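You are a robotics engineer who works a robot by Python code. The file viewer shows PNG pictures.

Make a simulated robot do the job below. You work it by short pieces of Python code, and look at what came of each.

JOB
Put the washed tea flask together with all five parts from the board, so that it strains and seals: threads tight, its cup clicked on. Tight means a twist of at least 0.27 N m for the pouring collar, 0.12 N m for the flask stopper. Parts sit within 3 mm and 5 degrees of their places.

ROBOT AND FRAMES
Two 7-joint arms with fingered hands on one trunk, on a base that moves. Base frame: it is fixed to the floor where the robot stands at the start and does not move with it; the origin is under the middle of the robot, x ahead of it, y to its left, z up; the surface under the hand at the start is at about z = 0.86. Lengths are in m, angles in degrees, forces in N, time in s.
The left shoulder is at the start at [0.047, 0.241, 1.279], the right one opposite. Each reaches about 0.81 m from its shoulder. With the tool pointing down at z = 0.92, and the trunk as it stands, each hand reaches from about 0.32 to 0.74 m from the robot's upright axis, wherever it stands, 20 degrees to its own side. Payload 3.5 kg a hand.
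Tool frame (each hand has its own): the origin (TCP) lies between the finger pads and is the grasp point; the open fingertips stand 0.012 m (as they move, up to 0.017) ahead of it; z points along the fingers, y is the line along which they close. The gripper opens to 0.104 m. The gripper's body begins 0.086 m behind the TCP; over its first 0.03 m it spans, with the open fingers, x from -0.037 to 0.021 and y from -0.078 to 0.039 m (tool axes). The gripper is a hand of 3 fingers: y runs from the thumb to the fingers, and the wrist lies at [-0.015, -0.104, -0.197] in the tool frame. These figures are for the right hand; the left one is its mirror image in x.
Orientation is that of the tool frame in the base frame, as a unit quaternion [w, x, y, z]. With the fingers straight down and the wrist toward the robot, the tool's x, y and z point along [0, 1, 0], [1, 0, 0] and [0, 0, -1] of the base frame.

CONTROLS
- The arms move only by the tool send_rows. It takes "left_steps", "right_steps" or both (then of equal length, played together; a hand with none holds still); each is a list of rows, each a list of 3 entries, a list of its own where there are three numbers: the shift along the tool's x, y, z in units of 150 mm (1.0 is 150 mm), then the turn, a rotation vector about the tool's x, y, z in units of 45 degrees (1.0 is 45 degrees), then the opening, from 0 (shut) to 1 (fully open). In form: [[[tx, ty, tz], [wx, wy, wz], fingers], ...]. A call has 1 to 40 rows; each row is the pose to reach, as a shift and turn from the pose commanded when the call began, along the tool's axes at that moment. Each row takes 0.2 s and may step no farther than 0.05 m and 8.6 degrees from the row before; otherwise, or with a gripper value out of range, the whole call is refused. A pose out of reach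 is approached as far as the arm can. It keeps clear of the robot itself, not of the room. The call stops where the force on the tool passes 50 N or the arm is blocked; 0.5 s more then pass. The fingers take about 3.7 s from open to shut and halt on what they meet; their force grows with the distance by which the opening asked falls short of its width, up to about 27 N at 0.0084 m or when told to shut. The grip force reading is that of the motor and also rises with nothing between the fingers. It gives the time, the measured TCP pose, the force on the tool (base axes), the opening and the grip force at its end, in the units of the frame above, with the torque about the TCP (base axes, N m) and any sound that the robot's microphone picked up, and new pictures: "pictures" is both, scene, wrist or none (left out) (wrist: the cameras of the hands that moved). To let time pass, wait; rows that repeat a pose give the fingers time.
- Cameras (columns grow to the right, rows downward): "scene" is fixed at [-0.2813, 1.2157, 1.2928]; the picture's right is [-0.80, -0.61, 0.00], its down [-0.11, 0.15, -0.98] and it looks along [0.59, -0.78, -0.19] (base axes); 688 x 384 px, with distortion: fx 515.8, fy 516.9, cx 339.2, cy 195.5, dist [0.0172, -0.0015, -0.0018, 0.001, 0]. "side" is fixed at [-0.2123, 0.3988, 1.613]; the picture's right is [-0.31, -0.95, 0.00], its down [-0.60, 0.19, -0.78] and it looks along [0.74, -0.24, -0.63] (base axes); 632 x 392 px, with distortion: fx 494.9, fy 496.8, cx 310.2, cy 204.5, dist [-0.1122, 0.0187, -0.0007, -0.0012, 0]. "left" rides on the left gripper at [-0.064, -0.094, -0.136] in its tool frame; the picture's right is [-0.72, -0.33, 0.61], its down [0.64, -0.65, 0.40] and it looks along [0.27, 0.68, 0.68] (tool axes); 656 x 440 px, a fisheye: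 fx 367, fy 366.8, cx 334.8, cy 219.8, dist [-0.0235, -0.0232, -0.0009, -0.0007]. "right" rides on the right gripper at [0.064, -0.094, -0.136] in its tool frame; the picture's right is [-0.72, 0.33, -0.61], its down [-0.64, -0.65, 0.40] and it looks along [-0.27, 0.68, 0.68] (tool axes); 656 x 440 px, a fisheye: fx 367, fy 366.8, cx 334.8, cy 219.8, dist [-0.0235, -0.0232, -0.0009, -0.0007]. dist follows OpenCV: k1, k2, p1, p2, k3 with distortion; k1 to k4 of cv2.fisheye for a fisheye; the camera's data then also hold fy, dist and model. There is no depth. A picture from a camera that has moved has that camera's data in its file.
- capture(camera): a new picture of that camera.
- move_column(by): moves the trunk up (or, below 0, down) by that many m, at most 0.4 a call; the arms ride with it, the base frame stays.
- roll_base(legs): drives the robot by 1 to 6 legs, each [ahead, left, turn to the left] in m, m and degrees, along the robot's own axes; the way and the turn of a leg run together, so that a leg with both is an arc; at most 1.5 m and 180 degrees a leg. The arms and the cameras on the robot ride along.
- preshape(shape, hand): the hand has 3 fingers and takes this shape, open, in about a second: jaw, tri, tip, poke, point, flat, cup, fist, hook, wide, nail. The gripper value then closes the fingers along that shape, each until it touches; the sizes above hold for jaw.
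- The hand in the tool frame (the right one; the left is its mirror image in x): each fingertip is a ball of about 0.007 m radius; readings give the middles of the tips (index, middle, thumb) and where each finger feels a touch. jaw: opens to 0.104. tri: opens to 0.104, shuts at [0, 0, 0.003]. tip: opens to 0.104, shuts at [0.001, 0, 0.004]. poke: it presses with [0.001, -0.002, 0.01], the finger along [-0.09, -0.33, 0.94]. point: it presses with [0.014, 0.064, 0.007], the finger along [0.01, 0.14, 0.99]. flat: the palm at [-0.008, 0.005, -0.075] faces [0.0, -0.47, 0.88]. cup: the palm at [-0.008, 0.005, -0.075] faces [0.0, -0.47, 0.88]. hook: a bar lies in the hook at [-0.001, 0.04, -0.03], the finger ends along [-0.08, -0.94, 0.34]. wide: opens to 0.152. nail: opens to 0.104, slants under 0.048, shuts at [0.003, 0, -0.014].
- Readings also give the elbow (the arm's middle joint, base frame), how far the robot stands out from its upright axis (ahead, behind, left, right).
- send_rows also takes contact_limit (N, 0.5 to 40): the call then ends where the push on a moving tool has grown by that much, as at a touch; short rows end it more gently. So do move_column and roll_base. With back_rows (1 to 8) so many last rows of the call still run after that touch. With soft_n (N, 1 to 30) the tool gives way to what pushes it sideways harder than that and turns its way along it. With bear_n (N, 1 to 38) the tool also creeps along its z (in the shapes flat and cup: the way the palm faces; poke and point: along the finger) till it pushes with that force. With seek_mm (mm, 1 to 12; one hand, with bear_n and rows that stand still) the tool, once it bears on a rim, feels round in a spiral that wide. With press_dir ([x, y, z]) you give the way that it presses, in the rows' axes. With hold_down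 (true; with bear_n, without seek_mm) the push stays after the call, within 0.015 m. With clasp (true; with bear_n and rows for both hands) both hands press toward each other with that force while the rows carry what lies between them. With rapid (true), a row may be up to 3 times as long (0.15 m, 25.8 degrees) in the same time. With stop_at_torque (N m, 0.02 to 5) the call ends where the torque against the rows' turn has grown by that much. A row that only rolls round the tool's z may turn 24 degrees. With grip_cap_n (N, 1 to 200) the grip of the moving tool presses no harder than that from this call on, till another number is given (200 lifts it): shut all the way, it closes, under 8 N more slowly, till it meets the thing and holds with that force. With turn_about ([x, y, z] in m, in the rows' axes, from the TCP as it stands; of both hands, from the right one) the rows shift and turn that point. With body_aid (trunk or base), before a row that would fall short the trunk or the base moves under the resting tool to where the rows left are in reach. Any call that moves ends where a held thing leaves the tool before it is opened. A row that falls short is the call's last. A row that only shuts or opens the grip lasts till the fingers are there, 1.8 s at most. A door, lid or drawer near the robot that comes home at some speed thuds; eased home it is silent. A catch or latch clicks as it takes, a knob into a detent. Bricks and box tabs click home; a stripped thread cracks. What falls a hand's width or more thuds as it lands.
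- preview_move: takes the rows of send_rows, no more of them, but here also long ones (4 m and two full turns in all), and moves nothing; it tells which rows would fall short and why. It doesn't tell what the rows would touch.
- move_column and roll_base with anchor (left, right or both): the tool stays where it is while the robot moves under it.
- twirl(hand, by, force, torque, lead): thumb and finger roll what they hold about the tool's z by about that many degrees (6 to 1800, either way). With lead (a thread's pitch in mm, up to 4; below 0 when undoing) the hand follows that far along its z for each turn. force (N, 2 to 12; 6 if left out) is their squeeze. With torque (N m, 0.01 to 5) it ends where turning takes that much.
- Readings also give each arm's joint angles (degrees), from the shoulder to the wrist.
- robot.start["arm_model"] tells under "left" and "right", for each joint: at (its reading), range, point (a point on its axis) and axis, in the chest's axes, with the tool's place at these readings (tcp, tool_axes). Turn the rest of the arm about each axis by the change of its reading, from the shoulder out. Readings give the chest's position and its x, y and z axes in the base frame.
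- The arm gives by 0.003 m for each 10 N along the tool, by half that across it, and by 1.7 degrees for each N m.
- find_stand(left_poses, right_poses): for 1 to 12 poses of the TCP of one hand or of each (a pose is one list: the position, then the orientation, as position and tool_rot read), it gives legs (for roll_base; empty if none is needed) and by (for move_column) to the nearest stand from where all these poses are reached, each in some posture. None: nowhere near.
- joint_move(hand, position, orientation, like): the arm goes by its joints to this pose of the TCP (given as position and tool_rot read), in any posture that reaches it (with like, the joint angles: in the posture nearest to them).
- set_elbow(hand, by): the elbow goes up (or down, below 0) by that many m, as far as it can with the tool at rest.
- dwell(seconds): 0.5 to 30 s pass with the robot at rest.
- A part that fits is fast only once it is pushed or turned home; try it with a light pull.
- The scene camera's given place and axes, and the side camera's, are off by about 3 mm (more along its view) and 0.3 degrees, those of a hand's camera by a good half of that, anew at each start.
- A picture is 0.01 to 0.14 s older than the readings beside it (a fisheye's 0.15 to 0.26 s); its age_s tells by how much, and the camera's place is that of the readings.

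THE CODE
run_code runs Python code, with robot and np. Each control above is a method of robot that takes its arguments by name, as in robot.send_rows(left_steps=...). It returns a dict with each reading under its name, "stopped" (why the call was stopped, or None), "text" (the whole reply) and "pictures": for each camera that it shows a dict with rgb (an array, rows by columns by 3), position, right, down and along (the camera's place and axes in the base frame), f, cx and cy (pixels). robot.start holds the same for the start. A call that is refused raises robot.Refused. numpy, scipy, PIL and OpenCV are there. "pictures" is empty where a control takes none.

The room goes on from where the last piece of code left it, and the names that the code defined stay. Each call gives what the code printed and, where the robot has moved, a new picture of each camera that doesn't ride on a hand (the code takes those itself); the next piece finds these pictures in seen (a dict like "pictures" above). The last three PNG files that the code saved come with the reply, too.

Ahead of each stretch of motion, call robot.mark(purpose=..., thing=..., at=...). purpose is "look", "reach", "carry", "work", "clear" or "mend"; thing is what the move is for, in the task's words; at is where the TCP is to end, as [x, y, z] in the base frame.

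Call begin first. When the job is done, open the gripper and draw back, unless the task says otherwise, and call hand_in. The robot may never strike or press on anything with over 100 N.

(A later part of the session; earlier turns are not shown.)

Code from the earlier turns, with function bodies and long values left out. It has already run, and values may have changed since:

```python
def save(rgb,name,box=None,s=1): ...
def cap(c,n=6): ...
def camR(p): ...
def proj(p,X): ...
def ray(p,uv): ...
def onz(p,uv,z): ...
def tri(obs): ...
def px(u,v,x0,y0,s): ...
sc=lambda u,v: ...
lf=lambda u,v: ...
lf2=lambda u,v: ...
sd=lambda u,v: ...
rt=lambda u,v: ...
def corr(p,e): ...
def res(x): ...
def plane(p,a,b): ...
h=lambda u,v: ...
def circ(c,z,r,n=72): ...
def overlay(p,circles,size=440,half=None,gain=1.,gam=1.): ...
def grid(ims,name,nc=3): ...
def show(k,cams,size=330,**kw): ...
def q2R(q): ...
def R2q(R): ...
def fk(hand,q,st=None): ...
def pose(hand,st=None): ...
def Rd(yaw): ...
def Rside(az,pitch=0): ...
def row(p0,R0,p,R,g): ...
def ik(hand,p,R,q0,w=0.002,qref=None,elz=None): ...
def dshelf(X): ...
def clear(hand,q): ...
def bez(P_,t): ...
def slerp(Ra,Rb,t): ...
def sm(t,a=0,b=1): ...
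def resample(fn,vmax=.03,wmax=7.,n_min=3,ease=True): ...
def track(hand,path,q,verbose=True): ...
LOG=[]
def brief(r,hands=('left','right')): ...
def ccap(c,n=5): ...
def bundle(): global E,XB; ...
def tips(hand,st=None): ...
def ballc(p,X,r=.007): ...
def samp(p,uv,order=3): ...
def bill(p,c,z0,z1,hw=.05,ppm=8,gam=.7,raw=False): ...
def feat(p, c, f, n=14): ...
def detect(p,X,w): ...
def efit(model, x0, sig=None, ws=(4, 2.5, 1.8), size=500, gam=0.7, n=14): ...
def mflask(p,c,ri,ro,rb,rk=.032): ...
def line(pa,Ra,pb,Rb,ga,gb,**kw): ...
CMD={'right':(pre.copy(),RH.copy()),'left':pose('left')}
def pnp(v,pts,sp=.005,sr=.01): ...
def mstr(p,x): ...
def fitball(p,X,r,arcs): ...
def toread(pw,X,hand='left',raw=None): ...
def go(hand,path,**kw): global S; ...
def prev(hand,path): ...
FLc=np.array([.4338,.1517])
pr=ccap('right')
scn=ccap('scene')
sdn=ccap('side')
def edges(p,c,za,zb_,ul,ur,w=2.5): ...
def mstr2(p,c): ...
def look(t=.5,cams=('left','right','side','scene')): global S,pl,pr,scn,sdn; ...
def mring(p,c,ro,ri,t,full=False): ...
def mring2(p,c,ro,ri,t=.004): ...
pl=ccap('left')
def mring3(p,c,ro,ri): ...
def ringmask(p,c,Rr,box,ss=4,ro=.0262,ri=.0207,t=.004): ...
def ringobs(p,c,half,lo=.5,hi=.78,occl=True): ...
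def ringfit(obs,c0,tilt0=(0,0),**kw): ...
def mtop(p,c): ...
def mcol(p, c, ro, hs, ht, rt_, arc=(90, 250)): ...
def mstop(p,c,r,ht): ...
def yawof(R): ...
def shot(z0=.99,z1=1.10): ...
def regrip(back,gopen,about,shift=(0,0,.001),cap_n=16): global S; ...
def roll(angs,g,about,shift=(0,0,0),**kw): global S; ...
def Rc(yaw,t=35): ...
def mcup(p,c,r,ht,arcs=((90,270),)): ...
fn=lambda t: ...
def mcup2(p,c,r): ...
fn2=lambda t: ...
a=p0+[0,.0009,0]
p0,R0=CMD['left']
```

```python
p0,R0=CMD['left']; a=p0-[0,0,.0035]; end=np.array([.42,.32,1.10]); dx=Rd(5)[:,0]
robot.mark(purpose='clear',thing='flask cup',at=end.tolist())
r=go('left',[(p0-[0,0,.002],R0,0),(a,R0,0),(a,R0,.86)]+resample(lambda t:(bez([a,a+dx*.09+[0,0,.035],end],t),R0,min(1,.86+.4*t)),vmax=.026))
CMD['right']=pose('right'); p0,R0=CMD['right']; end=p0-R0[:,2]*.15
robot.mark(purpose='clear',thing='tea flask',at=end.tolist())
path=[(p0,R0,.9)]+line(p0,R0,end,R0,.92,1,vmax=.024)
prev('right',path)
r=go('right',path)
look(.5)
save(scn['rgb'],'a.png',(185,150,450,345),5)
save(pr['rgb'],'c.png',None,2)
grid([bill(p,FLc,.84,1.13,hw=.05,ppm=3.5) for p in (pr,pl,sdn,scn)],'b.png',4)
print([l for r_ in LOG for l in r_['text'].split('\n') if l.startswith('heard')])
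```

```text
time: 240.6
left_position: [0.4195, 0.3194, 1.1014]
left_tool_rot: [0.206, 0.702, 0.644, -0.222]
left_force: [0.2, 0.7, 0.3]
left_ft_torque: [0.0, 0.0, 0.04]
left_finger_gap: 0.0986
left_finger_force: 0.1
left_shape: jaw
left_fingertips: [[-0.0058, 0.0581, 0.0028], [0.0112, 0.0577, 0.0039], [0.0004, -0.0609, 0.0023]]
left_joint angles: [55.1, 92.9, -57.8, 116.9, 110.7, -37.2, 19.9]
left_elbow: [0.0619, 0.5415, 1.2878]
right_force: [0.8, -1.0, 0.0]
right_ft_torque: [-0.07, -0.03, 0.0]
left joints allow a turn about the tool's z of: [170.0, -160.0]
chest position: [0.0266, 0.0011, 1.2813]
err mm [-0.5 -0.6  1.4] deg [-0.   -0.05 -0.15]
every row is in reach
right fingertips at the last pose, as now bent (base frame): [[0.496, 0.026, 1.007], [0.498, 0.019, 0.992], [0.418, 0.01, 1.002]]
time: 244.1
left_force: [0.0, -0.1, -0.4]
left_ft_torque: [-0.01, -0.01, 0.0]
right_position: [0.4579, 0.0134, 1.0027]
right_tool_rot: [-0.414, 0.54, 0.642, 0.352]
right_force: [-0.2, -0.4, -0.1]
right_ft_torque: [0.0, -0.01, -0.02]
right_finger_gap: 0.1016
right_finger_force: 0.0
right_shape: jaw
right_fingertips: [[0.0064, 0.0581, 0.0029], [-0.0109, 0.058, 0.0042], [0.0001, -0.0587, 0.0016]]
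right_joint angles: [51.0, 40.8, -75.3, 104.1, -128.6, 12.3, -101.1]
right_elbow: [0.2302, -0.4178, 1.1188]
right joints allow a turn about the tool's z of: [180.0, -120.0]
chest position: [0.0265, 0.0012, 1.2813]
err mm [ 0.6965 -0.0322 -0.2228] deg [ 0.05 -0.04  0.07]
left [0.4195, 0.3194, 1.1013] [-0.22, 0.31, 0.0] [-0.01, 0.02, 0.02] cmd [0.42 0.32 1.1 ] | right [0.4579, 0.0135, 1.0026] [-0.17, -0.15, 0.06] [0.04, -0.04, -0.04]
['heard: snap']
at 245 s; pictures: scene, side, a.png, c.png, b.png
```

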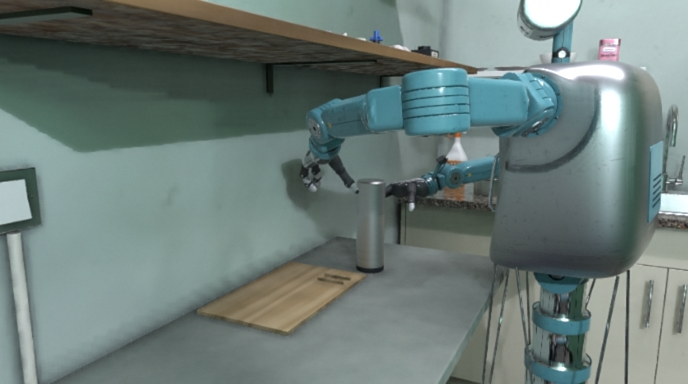

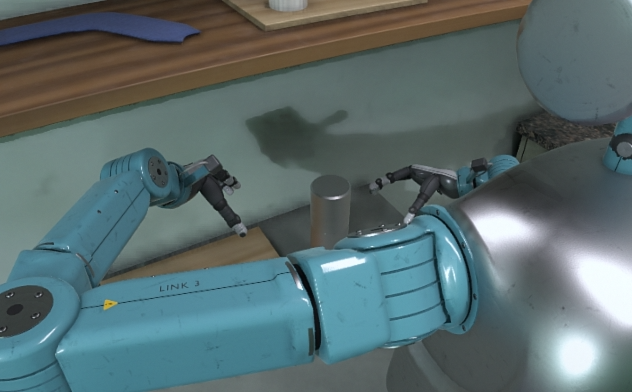

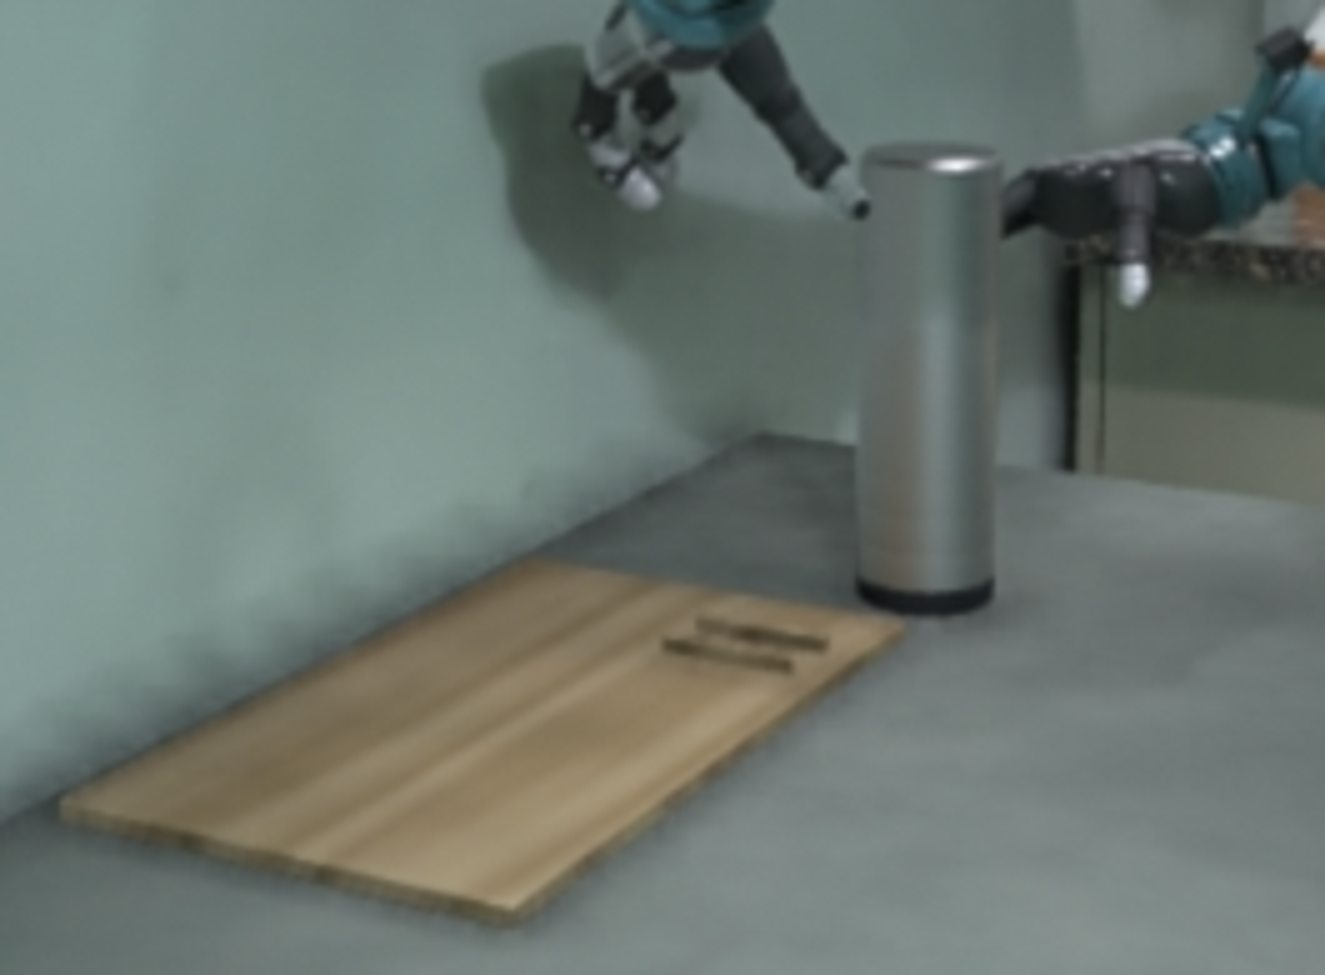

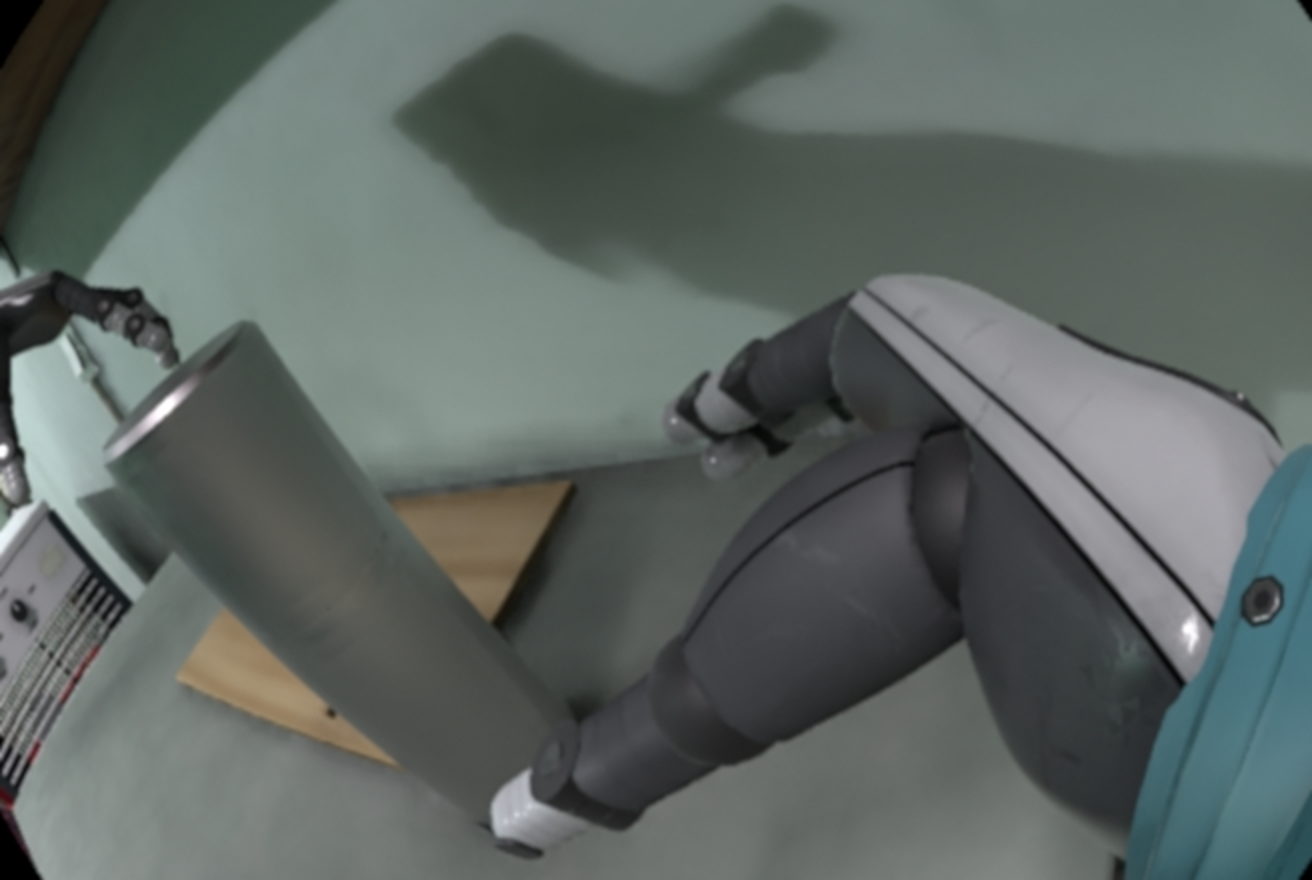

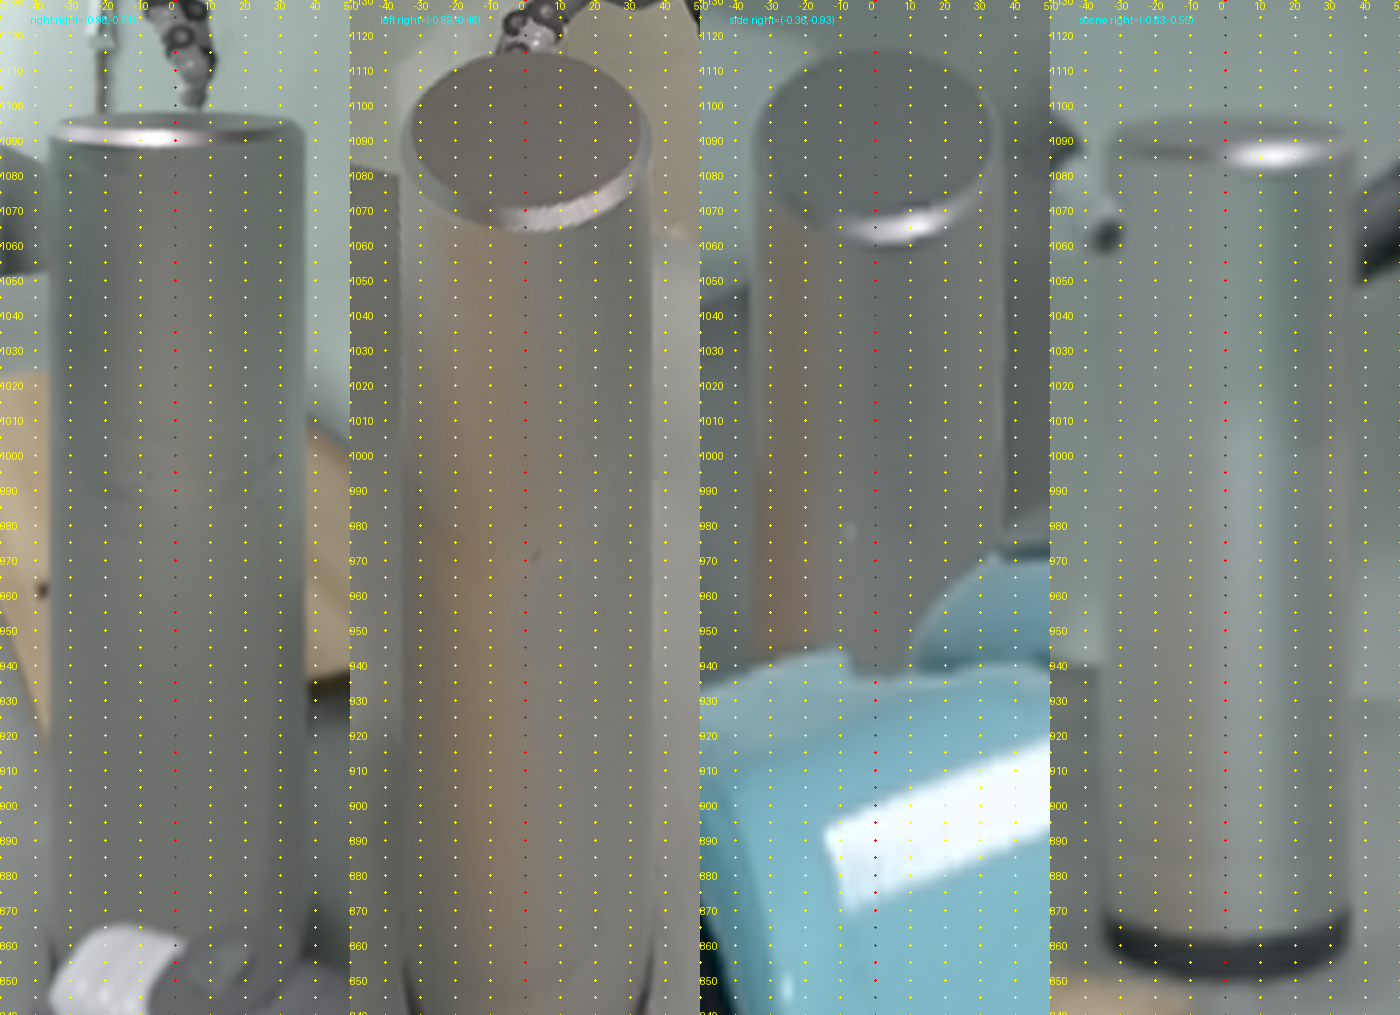

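Request:
hand_in()

```text
Handed in.
```

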